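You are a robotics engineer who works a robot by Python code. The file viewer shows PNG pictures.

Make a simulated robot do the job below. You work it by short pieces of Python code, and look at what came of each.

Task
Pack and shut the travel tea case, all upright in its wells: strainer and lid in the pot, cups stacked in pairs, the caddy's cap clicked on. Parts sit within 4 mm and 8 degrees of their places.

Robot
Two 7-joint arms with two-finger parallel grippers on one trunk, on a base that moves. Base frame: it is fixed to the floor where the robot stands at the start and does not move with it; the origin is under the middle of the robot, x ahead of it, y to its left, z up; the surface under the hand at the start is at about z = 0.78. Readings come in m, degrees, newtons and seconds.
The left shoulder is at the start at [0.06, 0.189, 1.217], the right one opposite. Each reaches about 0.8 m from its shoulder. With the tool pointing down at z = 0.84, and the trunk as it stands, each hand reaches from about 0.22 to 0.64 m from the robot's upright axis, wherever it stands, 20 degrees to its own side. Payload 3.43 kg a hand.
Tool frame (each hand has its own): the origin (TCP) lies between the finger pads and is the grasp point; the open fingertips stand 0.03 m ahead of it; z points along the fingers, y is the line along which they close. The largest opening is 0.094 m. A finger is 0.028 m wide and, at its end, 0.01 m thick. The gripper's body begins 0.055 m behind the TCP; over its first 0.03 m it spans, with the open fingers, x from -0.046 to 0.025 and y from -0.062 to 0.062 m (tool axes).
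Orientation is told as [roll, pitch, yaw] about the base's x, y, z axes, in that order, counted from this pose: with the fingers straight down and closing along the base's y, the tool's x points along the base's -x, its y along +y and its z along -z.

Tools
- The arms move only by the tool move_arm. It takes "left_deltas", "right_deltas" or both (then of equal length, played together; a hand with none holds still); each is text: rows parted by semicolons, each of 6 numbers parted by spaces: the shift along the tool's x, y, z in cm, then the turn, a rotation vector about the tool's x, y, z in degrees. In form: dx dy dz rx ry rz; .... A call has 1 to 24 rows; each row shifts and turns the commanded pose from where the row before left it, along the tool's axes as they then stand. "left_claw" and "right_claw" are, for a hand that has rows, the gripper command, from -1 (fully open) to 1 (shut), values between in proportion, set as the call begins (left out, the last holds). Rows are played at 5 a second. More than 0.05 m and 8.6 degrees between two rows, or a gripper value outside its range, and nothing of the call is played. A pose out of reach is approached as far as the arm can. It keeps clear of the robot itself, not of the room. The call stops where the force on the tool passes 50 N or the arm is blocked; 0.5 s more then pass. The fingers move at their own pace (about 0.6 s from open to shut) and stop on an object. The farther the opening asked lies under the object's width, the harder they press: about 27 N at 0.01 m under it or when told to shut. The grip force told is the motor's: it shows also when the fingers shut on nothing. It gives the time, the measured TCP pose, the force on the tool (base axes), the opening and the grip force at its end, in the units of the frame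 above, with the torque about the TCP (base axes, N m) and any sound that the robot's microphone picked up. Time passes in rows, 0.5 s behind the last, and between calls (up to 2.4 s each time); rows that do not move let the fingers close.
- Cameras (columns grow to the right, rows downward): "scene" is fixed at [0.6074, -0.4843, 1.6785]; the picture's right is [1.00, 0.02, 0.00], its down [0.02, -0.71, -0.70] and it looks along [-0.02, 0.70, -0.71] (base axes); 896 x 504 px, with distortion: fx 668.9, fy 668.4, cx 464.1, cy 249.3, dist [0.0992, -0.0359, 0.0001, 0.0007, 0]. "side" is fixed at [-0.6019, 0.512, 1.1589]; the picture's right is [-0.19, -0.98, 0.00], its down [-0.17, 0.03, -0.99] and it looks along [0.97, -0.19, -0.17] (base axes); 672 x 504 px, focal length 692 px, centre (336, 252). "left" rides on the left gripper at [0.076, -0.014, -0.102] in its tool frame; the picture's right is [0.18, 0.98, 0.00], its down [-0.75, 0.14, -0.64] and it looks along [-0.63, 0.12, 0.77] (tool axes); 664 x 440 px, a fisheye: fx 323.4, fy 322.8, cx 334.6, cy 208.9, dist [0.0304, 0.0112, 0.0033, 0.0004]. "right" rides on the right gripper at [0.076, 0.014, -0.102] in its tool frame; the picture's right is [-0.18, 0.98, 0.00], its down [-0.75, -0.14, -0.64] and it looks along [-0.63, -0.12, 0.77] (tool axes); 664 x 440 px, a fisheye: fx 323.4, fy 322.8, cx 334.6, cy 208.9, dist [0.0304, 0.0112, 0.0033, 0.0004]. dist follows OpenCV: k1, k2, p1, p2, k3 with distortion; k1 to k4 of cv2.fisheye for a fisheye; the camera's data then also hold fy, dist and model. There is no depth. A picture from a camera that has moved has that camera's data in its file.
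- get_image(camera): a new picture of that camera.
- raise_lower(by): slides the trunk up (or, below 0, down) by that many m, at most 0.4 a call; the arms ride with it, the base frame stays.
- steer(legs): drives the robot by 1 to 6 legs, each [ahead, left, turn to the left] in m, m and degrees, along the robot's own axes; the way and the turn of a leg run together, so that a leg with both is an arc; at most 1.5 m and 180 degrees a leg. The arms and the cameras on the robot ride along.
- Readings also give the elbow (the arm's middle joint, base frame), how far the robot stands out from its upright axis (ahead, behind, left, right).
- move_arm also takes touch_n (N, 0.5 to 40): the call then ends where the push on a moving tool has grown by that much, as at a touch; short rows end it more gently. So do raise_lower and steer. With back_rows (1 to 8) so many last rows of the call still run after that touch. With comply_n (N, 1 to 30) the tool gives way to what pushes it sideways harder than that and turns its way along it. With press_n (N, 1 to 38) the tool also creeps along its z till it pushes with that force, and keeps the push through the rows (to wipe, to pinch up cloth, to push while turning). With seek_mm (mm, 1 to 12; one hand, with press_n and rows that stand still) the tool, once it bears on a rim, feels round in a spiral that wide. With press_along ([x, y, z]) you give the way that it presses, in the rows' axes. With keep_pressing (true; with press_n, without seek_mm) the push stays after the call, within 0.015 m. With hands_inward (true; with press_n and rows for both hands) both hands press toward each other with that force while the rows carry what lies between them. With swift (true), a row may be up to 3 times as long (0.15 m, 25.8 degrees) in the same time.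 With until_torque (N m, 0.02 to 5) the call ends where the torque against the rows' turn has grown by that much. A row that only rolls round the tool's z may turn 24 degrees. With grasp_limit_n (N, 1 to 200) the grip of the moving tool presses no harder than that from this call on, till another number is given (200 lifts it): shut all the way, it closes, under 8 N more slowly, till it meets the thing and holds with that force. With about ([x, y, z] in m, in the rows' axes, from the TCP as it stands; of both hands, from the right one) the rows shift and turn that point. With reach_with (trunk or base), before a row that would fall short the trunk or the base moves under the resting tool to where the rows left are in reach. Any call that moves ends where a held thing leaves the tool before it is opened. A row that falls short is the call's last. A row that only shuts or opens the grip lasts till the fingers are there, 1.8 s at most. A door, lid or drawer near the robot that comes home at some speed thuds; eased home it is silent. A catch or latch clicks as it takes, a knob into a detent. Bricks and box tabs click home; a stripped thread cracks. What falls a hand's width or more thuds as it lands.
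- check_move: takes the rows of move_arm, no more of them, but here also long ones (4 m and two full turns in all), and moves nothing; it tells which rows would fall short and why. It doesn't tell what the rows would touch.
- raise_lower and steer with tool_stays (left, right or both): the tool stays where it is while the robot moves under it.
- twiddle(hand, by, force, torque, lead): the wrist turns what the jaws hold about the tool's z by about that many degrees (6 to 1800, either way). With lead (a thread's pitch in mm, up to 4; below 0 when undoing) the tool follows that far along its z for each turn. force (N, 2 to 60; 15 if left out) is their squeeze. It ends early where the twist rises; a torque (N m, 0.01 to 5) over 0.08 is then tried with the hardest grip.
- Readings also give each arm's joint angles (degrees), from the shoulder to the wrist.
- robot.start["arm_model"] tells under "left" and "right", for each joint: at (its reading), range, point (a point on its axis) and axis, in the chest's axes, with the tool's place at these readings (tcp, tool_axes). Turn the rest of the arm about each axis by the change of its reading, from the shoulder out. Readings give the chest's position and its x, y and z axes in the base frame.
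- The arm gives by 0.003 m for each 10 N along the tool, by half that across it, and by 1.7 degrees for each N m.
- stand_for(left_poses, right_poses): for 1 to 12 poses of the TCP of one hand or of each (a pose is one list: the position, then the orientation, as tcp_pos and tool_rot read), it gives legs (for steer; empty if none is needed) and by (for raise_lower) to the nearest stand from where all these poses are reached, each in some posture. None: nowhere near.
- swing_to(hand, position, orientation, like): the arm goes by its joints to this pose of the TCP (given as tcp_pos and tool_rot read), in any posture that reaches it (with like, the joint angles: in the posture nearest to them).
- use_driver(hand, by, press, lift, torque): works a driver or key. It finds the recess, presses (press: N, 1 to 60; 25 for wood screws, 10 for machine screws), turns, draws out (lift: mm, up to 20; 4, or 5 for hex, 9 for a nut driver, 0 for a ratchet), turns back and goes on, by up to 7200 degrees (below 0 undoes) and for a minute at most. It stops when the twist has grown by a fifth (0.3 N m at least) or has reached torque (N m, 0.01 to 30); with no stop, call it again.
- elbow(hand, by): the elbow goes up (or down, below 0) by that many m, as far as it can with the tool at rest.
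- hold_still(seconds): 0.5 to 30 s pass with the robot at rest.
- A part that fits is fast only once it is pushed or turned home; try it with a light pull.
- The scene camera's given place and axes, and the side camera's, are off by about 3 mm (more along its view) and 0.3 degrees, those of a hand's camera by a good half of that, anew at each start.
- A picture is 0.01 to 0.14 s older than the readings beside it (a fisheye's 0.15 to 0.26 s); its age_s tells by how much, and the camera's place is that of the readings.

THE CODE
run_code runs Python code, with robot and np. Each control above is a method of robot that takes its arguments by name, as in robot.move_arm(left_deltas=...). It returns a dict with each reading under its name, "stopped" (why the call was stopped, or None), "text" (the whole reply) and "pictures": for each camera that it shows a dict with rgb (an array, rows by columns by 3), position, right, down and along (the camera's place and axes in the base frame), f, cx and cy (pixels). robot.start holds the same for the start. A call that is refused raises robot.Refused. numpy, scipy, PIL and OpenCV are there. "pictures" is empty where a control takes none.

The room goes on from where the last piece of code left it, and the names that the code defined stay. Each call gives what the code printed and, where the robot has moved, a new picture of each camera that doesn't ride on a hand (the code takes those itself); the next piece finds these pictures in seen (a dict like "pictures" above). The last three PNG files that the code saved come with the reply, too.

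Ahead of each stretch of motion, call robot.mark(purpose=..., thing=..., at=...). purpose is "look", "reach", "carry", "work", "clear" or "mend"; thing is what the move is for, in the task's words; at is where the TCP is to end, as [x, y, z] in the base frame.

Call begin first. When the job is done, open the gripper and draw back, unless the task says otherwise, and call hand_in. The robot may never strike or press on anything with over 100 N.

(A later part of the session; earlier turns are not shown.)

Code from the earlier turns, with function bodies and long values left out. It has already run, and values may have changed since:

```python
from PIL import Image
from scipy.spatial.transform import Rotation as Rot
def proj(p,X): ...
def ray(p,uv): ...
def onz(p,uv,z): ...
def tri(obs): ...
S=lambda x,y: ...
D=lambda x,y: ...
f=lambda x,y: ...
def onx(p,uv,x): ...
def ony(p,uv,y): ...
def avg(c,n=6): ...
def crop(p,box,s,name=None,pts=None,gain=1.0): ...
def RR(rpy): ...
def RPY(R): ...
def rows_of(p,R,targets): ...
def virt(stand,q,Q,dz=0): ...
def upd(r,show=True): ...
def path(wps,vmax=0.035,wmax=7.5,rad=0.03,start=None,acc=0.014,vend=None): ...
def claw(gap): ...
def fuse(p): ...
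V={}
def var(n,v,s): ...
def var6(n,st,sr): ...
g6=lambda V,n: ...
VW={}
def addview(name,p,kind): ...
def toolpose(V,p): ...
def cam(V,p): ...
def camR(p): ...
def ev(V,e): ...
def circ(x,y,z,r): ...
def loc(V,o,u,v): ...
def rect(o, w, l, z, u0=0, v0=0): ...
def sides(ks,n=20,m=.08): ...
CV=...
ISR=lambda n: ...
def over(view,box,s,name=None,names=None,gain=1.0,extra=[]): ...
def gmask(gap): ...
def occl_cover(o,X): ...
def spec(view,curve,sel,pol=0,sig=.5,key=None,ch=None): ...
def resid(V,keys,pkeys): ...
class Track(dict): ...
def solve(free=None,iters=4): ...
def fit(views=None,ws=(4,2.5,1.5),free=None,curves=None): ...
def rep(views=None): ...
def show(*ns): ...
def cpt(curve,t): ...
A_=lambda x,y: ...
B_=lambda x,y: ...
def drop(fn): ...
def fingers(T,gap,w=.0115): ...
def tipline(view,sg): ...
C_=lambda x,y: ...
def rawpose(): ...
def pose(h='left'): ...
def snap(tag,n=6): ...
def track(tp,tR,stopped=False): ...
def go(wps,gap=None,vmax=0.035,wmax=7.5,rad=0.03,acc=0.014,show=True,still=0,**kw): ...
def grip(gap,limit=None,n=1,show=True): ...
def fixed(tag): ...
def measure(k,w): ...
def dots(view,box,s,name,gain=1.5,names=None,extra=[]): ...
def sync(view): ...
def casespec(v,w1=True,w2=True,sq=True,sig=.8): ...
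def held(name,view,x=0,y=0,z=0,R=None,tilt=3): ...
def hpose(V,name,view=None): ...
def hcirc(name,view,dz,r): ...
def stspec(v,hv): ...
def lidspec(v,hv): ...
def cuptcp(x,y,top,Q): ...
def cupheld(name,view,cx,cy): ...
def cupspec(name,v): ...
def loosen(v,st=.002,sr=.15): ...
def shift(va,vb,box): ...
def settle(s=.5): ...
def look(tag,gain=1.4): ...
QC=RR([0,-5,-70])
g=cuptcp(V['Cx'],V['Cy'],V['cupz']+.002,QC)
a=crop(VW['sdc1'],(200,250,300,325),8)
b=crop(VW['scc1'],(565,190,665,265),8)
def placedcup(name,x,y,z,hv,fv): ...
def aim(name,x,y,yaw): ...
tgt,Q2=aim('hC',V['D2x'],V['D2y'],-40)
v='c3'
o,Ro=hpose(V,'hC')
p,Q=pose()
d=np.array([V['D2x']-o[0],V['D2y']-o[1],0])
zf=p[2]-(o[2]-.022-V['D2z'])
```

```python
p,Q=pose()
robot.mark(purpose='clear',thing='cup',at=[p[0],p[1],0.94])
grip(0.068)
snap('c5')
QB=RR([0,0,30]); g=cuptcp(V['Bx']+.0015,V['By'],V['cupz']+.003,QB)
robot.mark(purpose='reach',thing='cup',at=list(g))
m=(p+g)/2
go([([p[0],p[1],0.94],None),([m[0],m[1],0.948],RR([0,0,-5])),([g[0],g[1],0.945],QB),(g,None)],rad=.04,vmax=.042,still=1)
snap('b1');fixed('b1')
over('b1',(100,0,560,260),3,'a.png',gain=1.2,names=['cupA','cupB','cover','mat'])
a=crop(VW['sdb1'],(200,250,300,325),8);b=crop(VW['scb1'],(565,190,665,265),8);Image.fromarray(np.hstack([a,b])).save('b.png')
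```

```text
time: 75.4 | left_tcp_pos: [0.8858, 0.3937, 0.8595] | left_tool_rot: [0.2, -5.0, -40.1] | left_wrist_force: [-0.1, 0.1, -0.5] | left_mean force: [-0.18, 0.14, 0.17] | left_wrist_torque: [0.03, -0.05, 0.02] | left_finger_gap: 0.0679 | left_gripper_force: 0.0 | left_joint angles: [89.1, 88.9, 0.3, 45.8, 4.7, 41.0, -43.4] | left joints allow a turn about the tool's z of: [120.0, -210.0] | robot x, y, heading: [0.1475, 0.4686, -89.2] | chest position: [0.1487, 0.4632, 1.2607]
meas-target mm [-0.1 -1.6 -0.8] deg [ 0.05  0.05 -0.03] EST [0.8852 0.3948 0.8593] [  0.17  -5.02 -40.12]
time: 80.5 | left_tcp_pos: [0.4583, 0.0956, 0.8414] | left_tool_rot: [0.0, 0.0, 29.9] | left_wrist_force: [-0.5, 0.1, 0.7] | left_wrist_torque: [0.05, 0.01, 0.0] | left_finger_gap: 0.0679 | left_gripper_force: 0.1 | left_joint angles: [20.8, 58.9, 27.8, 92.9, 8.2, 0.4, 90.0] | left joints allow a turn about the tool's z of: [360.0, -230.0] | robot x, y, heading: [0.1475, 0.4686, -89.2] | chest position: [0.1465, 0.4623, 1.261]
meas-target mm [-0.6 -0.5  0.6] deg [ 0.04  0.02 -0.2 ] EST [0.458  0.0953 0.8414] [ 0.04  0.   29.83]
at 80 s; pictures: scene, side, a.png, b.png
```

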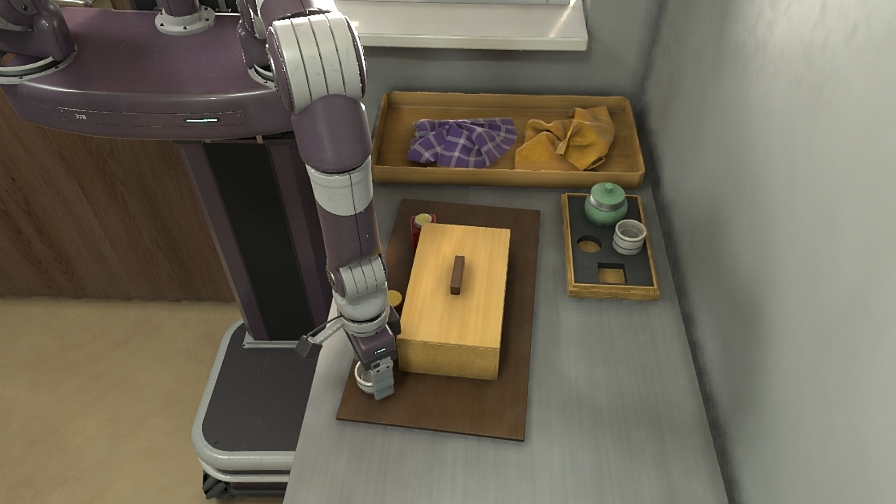

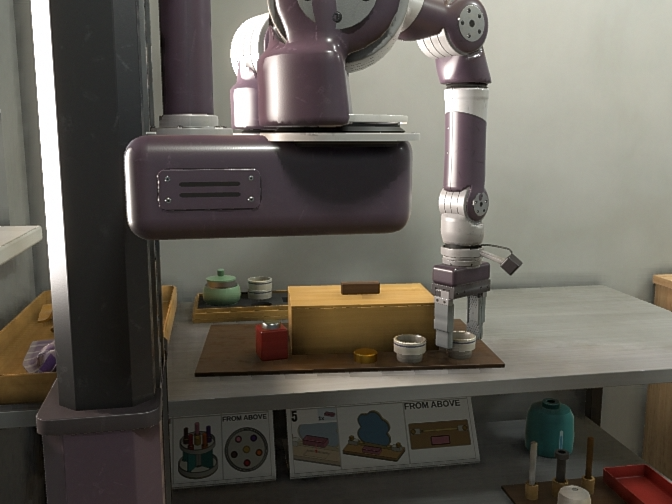

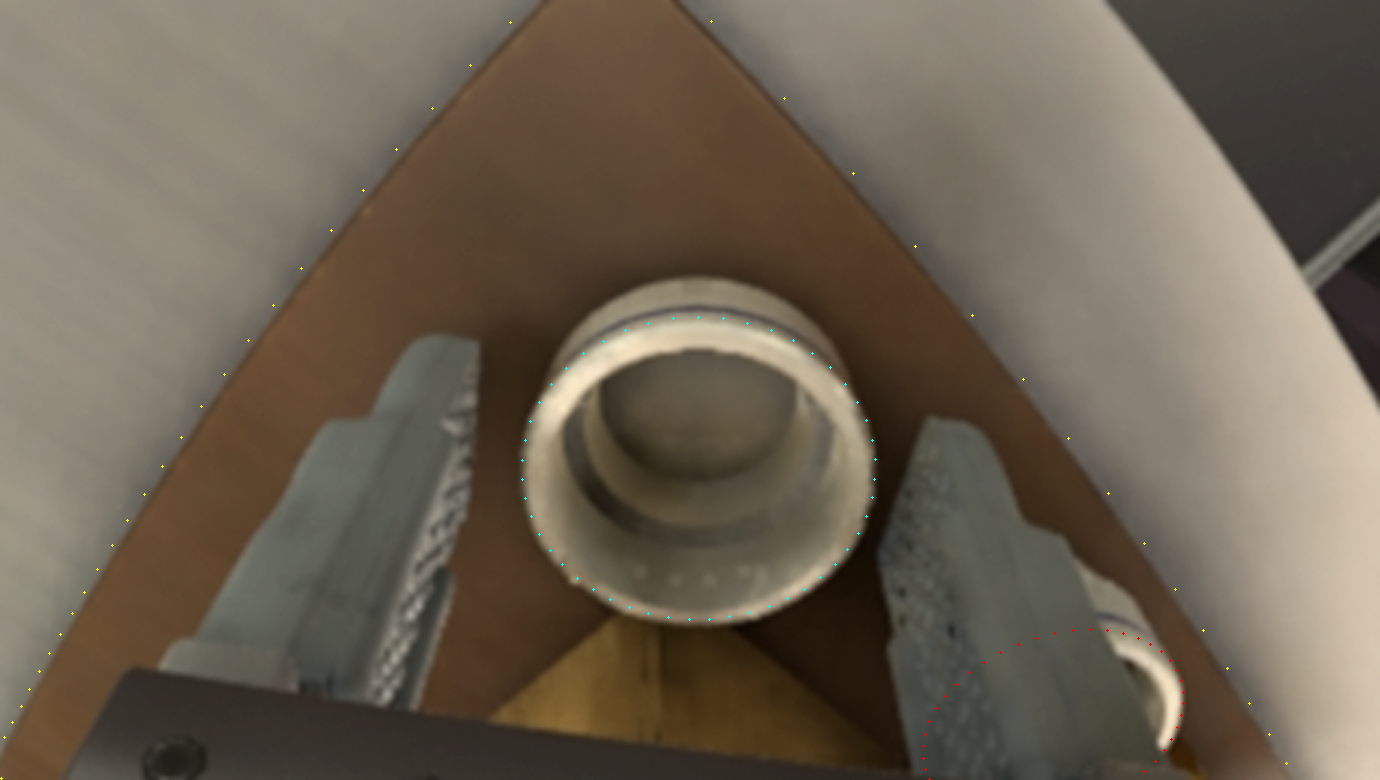

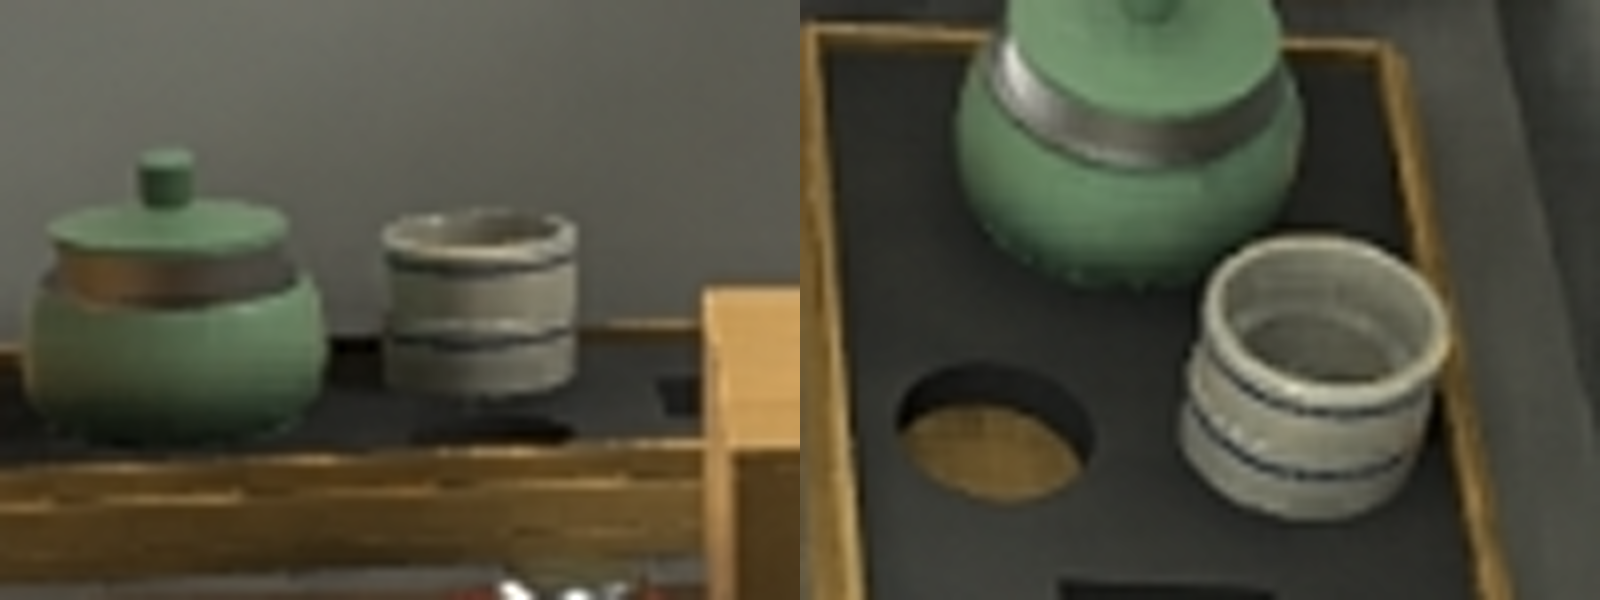

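```python
CV['cupBs']=circ('Bx','By',lambda V:V['cupz']+V['cupsz'],'cupr')
spec('b1','cupB',('far',85),-1,.8);spec('b1','cupBs',('near',60),-1,.8)
fit(views=['b1'],ws=(4,2.5,1.5)); rep(['b1']); show('hb1_','m_'); sync('b1')
grip(0,limit=15)
snap('b2')
cupheld('hB','b2',V['Bx'],V['By']);V['hBy']=0;cupspec('hB','b2')
fit(views=['b2'],ws=(6,3,1.5)); rep(['b2']); show('hBx','hBy','hBz','hBra','hBpa')
dots('b2',(200,40,460,250),4,'b.png',gain=1.1)
p,Q=pose(); tgt,Q2=aim('hB',V['w1x'],V['w1y'],30)
assert abs(V['hBx'])<.005
robot.mark(purpose='carry',thing='cup',at=[tgt[0],tgt[1],p[2]])
go([([p[0],p[1],0.97],None),([tgt[0]-.002,tgt[1],0.955],Q2),([tgt[0]-.002,tgt[1],0.89],None)],rad=.035,vmax=.042,still=2)
snap('b3');fixed('b3');cupspec('hB','b3')
over('b3',(100,0,560,260),3,'a.png',names=['Hcb3','Hcsb3','w1','sq','bin_top'],gain=1.4);
```

```text
b1/cupB n14 m0.10 s0.27; b1/cupBs n10 m0.20 s0.11
hb1_[-0.78 -0.5   0.28 -0.    0.01  0.  ] m_[-1.04  1.82 -1.06 -0.19 -0.07 -0.01]
time: 81.8 | left_tcp_pos: [0.4583, 0.0965, 0.8415] | left_tool_rot: [0.1, 0.0, 29.9] | left_wrist_force: [0.0, 0.5, 1.5] | left_mean force: [-0.22, 0.26, 1.21] | left_wrist_torque: [-0.01, 0.03, -0.02] | left_finger_gap: 0.0515 | left_gripper_force: 15.3 | left_joint angles: [20.8, 59.1, 27.3, 93.3, 7.7, 0.5, 90.6] | left joints allow a turn about the tool's z of: [360.0, -230.0] | robot x, y, heading: [0.1475, 0.4686, -89.2] | chest position: [0.1463, 0.4627, 1.261]
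meas-target mm [0.5 1.1 0.1] deg [ 0.1   0.04 -0.03] EST [0.4574 0.0953 0.8417] [ 0.09  0.   29.82]
b2/Hcb2 n8 m0.11 s0.24; b2/Hcsb2 n3 m0.11 s0.00; b2/Hcsb2 n3 m-0.10 s0.08
hBx=0.2(0.4) hBy=0.1(0.4) hBz=19.6(0.6) hBra=-0.1(1.0) hBpa=0.0(1.0)
time: 86.7 | left_tcp_pos: [0.8172, 0.3996, 0.8898] | left_tool_rot: [0.0, 0.0, 29.9] | left_wrist_force: [-0.4, -0.3, 0.2] | left_mean force: [0.26, -0.01, -0.22] | left_wrist_torque: [-0.02, 0.02, 0.0] | left_finger_gap: 0.0515 | left_gripper_force: 15.9 | left_joint angles: [88.2, 68.3, 13.5, 66.6, -0.1, 31.6, 31.0] | left joints allow a turn about the tool's z of: [200.0, -140.0] | robot x, y, heading: [0.1475, 0.4686, -89.2] | chest position: [0.1488, 0.4636, 1.2612]
meas-target mm [-0.7  2.9 -0.8] deg [-0.03 -0.02 -0.18] EST [0.8172 0.3992 0.8893] [ 0.06  0.   29.86]
at 87 s; pictures: scene, side, b.png, a.png
```

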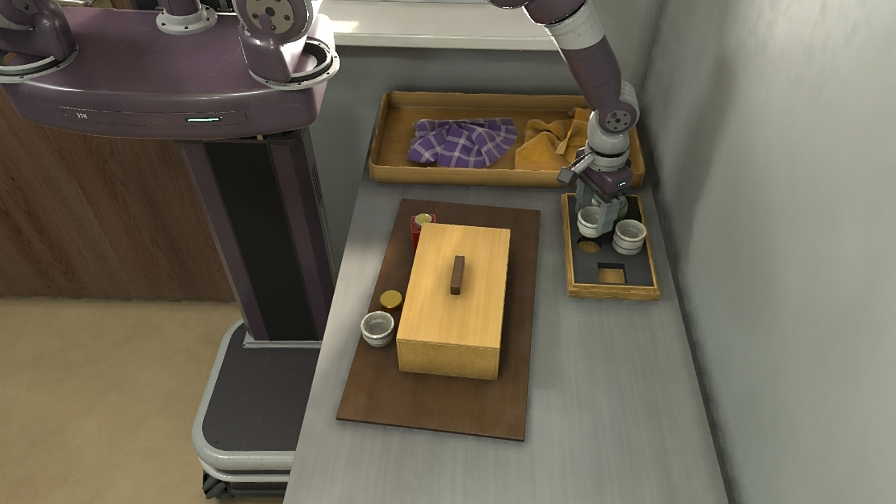

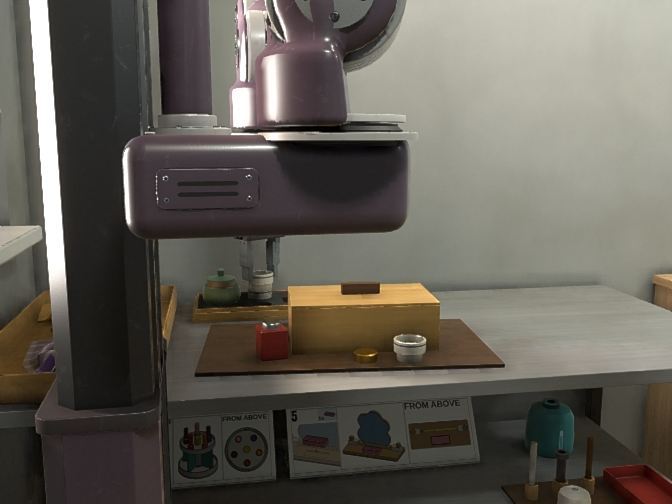

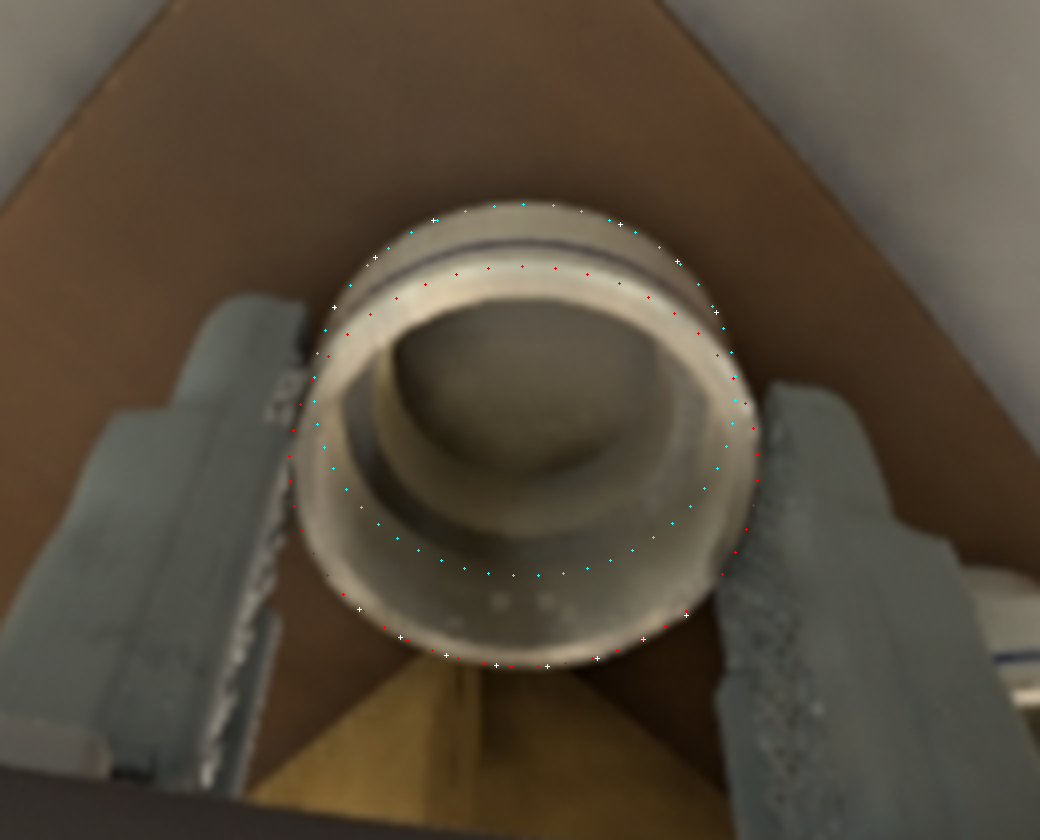

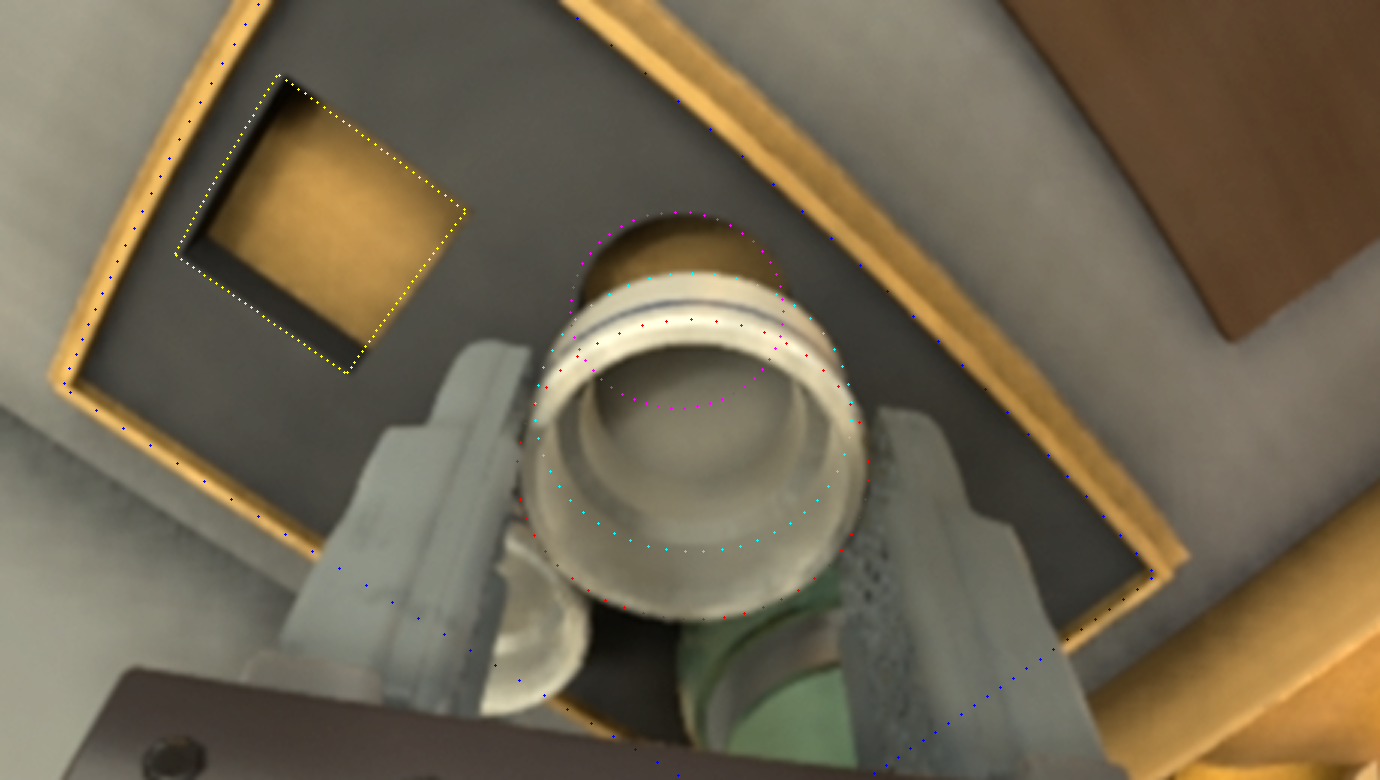

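```python
v='b3';loosen(v,.001,.1)
spec(v,'w1',('near',60),1,.8,ch=(-.3,0,1));spec(v,'sq',('s',[0,3],8),1,.8);spec(v,'sq',('s',[1,2],8),1,.8,ch=(-1,0,1))
spec('scb3','Hcb3',('t',2.6,3.5,6),-1,.6)
fit(views=[v,'scb3'],ws=(3.5,2,1.5)); rep([v,'scb3']); show('hb3_','hBx','hBy','hBz','hBra','hBpa','w1x','w1y')
sync(v); o,Ro=hpose(V,'hB'); p,Q=pose(); print(o,Ro[:,2],p)
d=np.array([V['w1x']-o[0],V['w1y']-o[1],0]); zf=p[2]-(o[2]-V['D2z']); print('d',d,'expected',zf)
assert np.abs(d).max()<.004
r=go([(p+d+[0,0,-.018],None),([*(p+d)[:2],zf-.003],None)],vmax=.005,acc=.002,touch_n=3)
snap('b4');fixed('b4');look('b4')
```

```text
b3/Hcb3 n8 m0.05 s0.23; b3/Hcsb3 n3 m0.18 s0.05; b3/Hcsb3 n3 m-0.11 s0.19; b3/w1 n10 m-0.08 s0.22; b3/sq n16 m-0.05 s0.16; b3/sq n14 m-0.02 s0.19; scb3/Hcb3 n6 m-0.44 s0.20
hb3_[ 0.57 -1.19 -0.32 -0.02 -0.03  0.01] hBx=0.6(0.4) hBy=0.1(0.3) hBz=19.7(0.5) hBra=0.4(0.9) hBpa=-0.9(0.8) w1x=819.3(0.3) w1y=396.4(0.2)
[0.8172 0.3978 0.8694] [-0.0179 -0.0008  0.9998] [0.8177 0.398  0.889 ]
d [ 0.0022 -0.0014  0.    ] expected 0.8415168783276107
time: 89.8 | left_tcp_pos: [0.8183, 0.397, 0.8424] | left_tool_rot: [0.0, 0.0, 29.9] | left_wrist_force: [0.3, 0.5, 1.0] | left_wrist_torque: [-0.01, 0.0, -0.02] | left_finger_gap: 0.0515 | left_gripper_force: 15.5 | left_joint angles: [88.0, 77.3, 12.5, 59.3, -0.1, 31.0, 31.2] | left joints allow a turn about the tool's z of: [200.0, -140.0] | robot x, y, heading: [0.1475, 0.4686, -89.2] | chest position: [0.1485, 0.4635, 1.2612] | stopped in row 13 (left hand): the force on the tool changed by as much as was asked; the commanded pose now lies on the row's line, as far along as the tool got
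STOPPED stopped in row 13 (left hand): the force on the tool changed by as much as was asked; the commanded pose now lies on the row's line, as far along as the tool got
meas-target mm [-1.4 -0.3  3.6] deg [ 0.07  0.03 -0.03] EST [0.8186 0.3963 0.8422] [ 0.09 -0.02 29.84]
at 90 s; pictures: scene, side, b.png, a.png
```

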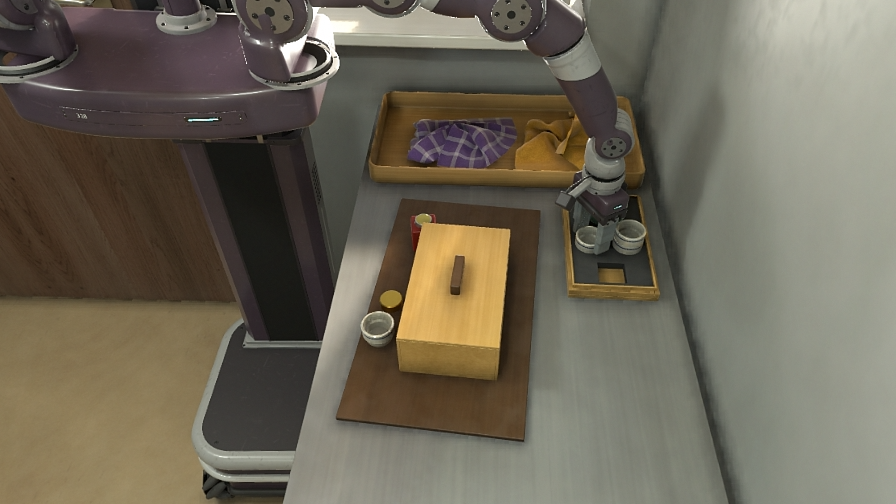

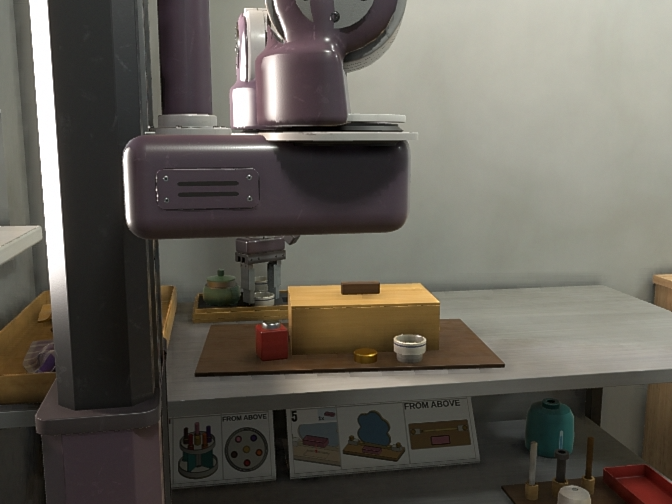

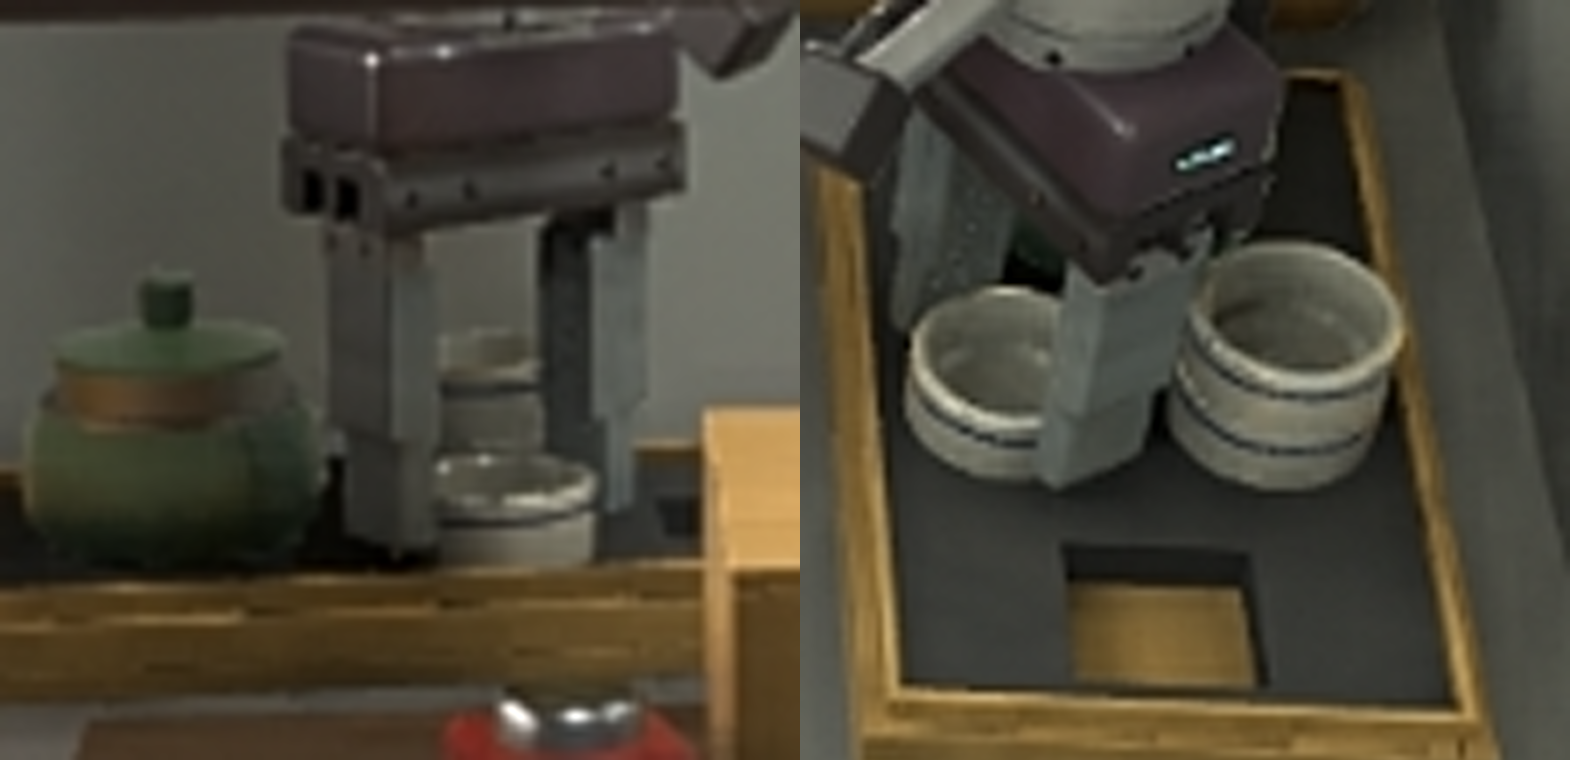

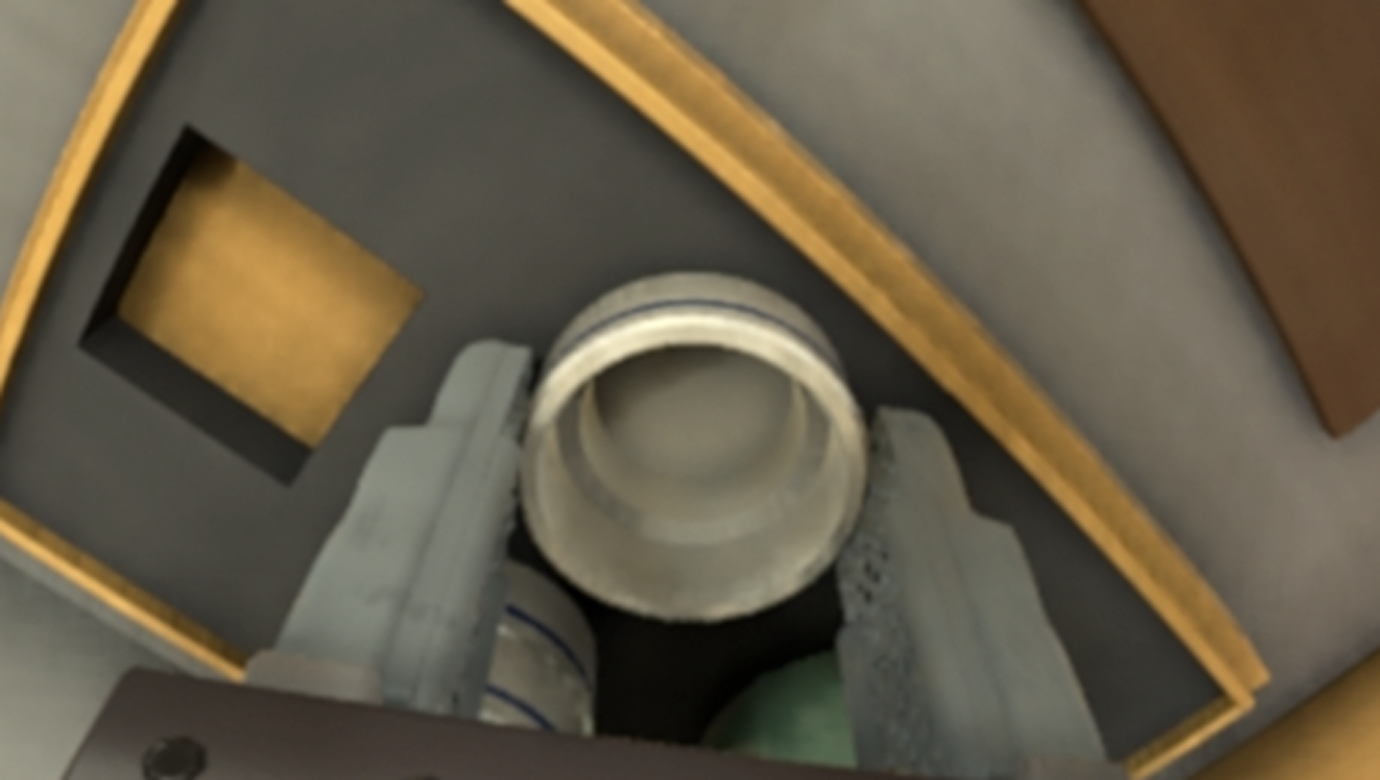

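```python
p,Q=pose()
robot.mark(purpose='clear',thing='cup',at=[p[0],p[1],0.94])
grip(0.068)
snap('b5')
QA=RR([0,0,4]); g=cuptcp(V['Ax']+.0005,V['Ay']+.0005,V['cupz']+.002,QA)
robot.mark(purpose='reach',thing='cup',at=list(g))
go([([p[0],p[1],0.942],None),([g[0],g[1],0.945],QA),(g,None)],rad=.035,vmax=.04,still=1)
snap('a1');fixed('a1')
over('a1',(100,0,560,260),3,'a.png',gain=1.2,names=['cupA','cap','cover','mat'])
a=crop(VW['sda1'],(200,250,300,325),8);b=crop(VW['sca1'],(565,190,665,265),8);Image.fromarray(np.hstack([a,b])).save('b.png')
```

```text
time: 90.3 | left_tcp_pos: [0.8196, 0.3966, 0.8415] | left_tool_rot: [0.1, 0.0, 29.9] | left_wrist_force: [-0.7, 0.3, -0.3] | left_mean force: [-0.2, -0.04, 0.05] | left_wrist_torque: [-0.02, 0.01, 0.01] | left_finger_gap: 0.0681 | left_gripper_force: 0.0 | left_joint angles: [87.9, 77.2, 12.5, 59.3, -0.2, 31.0, 31.5] | left joints allow a turn about the tool's z of: [200.0, -140.0] | robot x, y, heading: [0.1475, 0.4686, -89.2] | chest position: [0.1488, 0.4635, 1.2612]
meas-target mm [ 1.3 -0.8 -0.6] deg [0.02 0.06 0.06] EST [0.8193 0.3959 0.8418] [ 0.11 -0.01 29.87]
time: 94.4 | left_tcp_pos: [0.4567, 0.1836, 0.8424] | left_tool_rot: [-0.1, 0.1, 4.3] | left_wrist_force: [-0.2, 0.3, 0.5] | left_wrist_torque: [0.02, 0.03, -0.04] | left_finger_gap: 0.0681 | left_gripper_force: 0.1 | left_joint angles: [27.9, 52.0, 40.0, 101.6, -1.2, -13.9, 66.9] | left joints allow a turn about the tool's z of: [230.0, -100.0] | robot x, y, heading: [0.1475, 0.4686, -89.2] | chest position: [0.147, 0.4635, 1.2619]
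meas-target mm [ 1.5 -0.6  1.8] deg [-0.21  0.13  0.32] EST [0.4563 0.1834 0.8414] [-0.19  0.14  4.31]
at 94 s; pictures: scene, side, a.png, b.png
```

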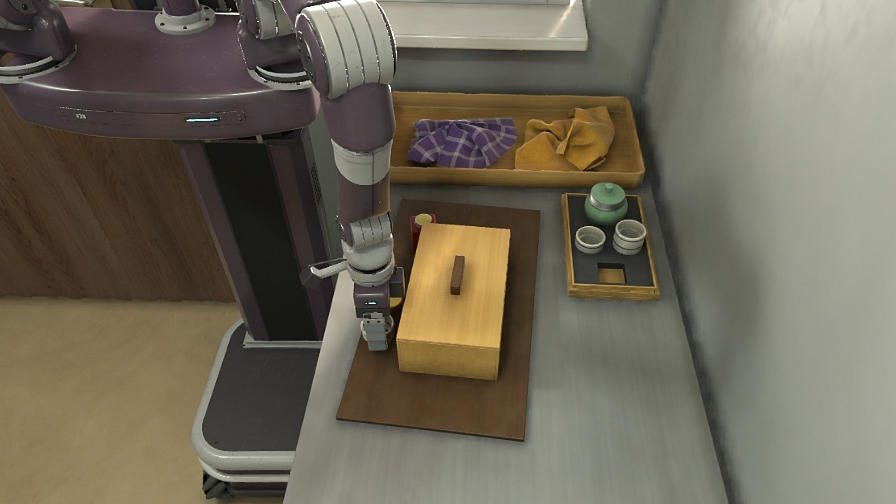

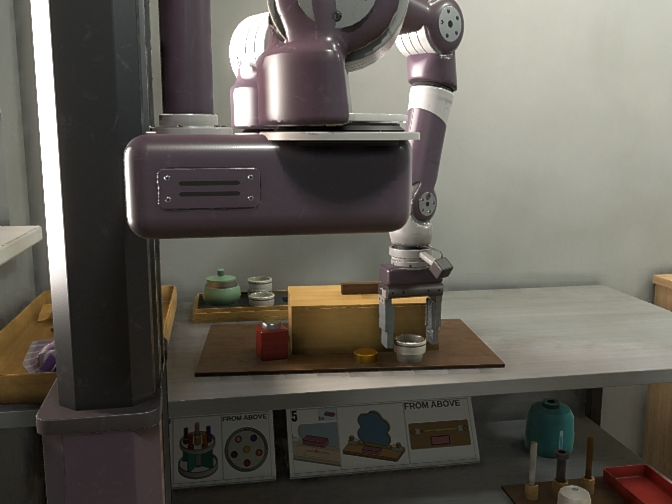

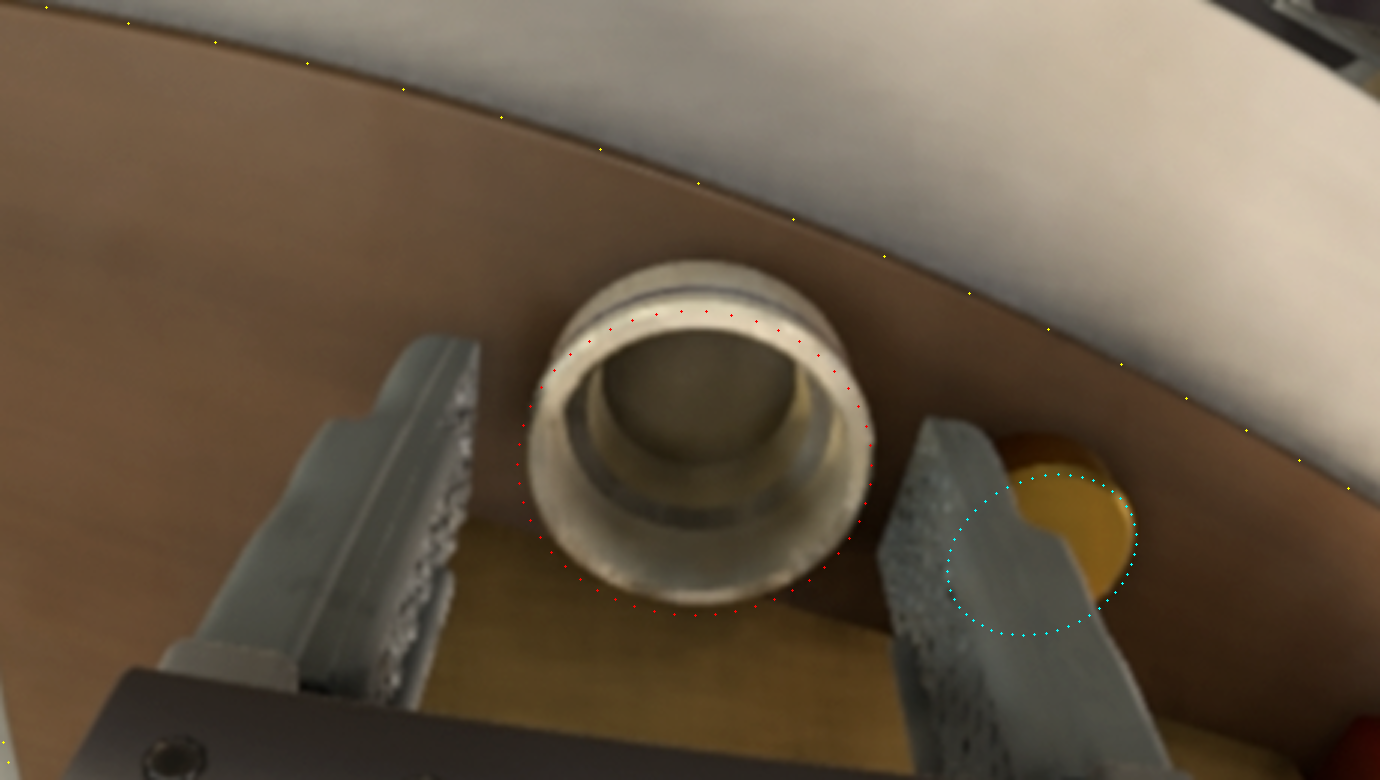

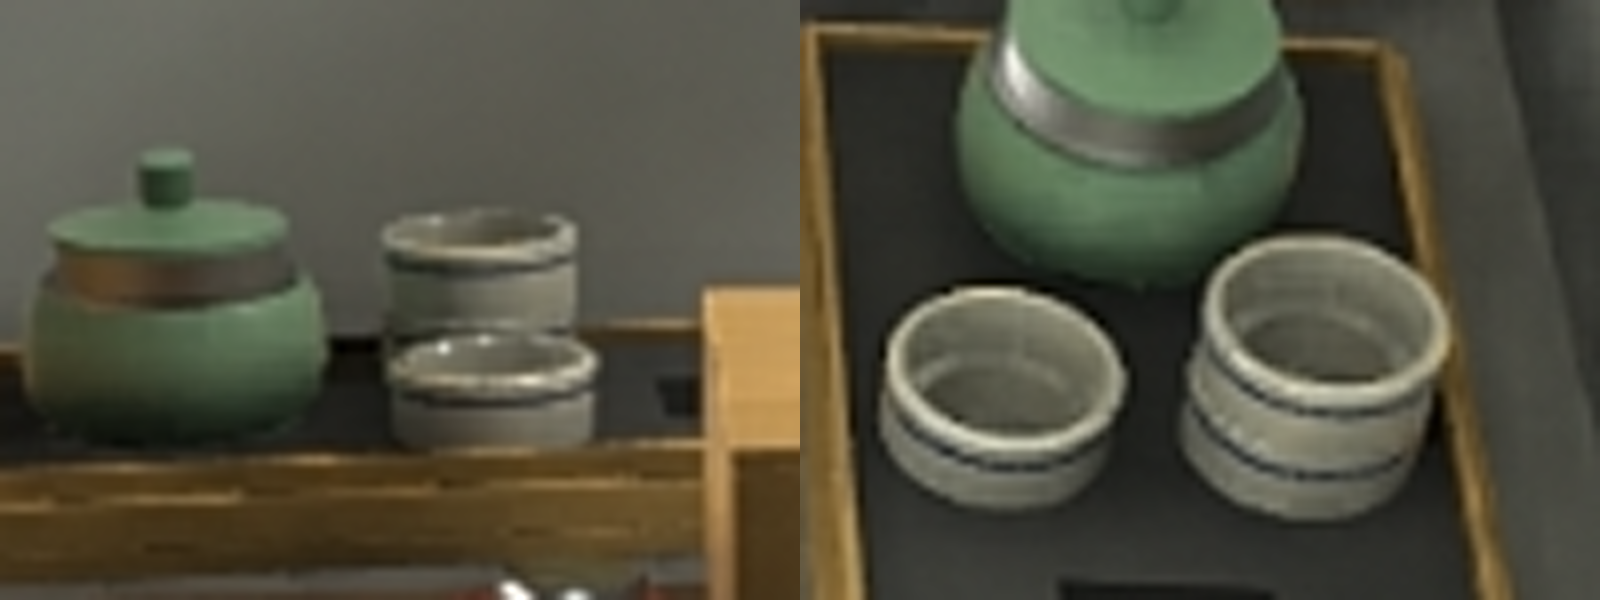

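```python
placedcup('B2',V['w1x'],V['w1y'],V['cupz'],'b5','a1')
spec('b5','sq',('s',[0,3],8),1,.8);spec('b5','sq',('s',[1,2],8),1,.8,ch=(-1,0,1))
fit(views=['b5','sca1'],ws=(4,2.5,1.5)); rep(['b5','sca1']); show('B2x','B2y','B2z','cupz','hb5_')
grip(0,limit=15)
snap('a2')
cupheld('hA','a2',V['Ax'],V['Ay']);V['hAy']=0;cupspec('hA','a2')
fit(views=['a2'],ws=(6,3,1.5)); rep(['a2']); show('hAx','hAy','hAz','hAra','hApa')
dots('a2',(200,40,500,250),4,'b.png',gain=1.1,names=['Hca2','Hcsa2','cap'])
p,Q=pose(); tgt,Q2=aim('hA',V['B2x'],V['B2y'],30)
assert abs(V['hAx'])<.006
robot.mark(purpose='carry',thing='cup',at=[tgt[0],tgt[1],0.863])
go([([p[0],p[1],0.97],None),([tgt[0],tgt[1]-.001,0.96],Q2),([tgt[0],tgt[1]-.001,0.905],None)],rad=.035,vmax=.04,still=2)
snap('a3');fixed('a3');cupspec('hA','a3')
over('a3',(100,0,560,260),3,'a.png',names=['Hca3','Hcsa3','cupB2','cupsB2','sq','bin_top'],gain=1.4);
```

```text
b5/cupB2 n11 m-0.10 s0.12; b5/cupsB2 n3 m-0.13 s0.08; b5/cupsB2 n3 m0.10 s0.17; sca1/cupB2 n11 m0.04 s0.07; sca1/cupsB2 n11 m-0.07 s0.11; b5/sq n15 m0.00 s0.22; b5/sq n11 m-0.32 s0.38
B2x=819.0(0.4) B2y=396.1(0.4) B2z=822.1(0.6) cupz=822.1(0.5) hb5_[-0.23 -0.43 -0.64 -0.    0.02 -0.  ]
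time: 95.6 | left_tcp_pos: [0.4577, 0.1848, 0.8415] | left_tool_rot: [0.0, 0.2, 4.3] | left_wrist_force: [1.1, -0.3, 0.0] | left_mean force: [-0.01, 0.52, -0.16] | left_wrist_torque: [0.01, 0.01, 0.02] | left_finger_gap: 0.0508 | left_gripper_force: 13.4 | left_joint angles: [28.0, 52.1, 39.9, 101.5, -1.0, -13.5, 66.6] | left joints allow a turn about the tool's z of: [230.0, -100.0] | robot x, y, heading: [0.1475, 0.4686, -89.2] | chest position: [0.147, 0.4635, 1.2619]
meas-target mm [1.9 0.9 0.3] deg [0.19 0.06 0.  ] EST [0.4571 0.1838 0.8415] [-0.1   0.16  4.31]
a2/Hca2 n8 m0.06 s0.23; a2/Hcsa2 n3 m0.07 s0.05; a2/Hcsa2 n3 m-0.06 s0.10
hAx=1.5(0.4) hAy=-0.0(0.4) hAz=19.5(0.6) hAra=-0.0(1.0) hApa=0.1(1.0)
time: 99.7 | left_tcp_pos: [0.8205, 0.396, 0.9053] | left_tool_rot: [-0.4, 0.1, 29.9] | left_wrist_force: [-0.3, 0.6, 0.1] | left_mean force: [0.55, 0.31, -1.23] | left_wrist_torque: [-0.03, -0.04, -0.01] | left_finger_gap: 0.0508 | left_gripper_force: 13.0 | left_joint angles: [88.0, 64.0, 17.8, 64.8, 0.8, 33.2, 30.5] | left joints allow a turn about the tool's z of: [200.0, -140.0] | robot x, y, heading: [0.1475, 0.4686, -89.2] | chest position: [0.1488, 0.4637, 1.259]
meas-target mm [-0.1 -1.  -0.1] deg [-0.22 -0.19 -0.1 ] EST [0.8203 0.3952 0.9049] [-0.32  0.12 29.93]
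at 100 s; pictures: scene, side, b.png, a.png
```

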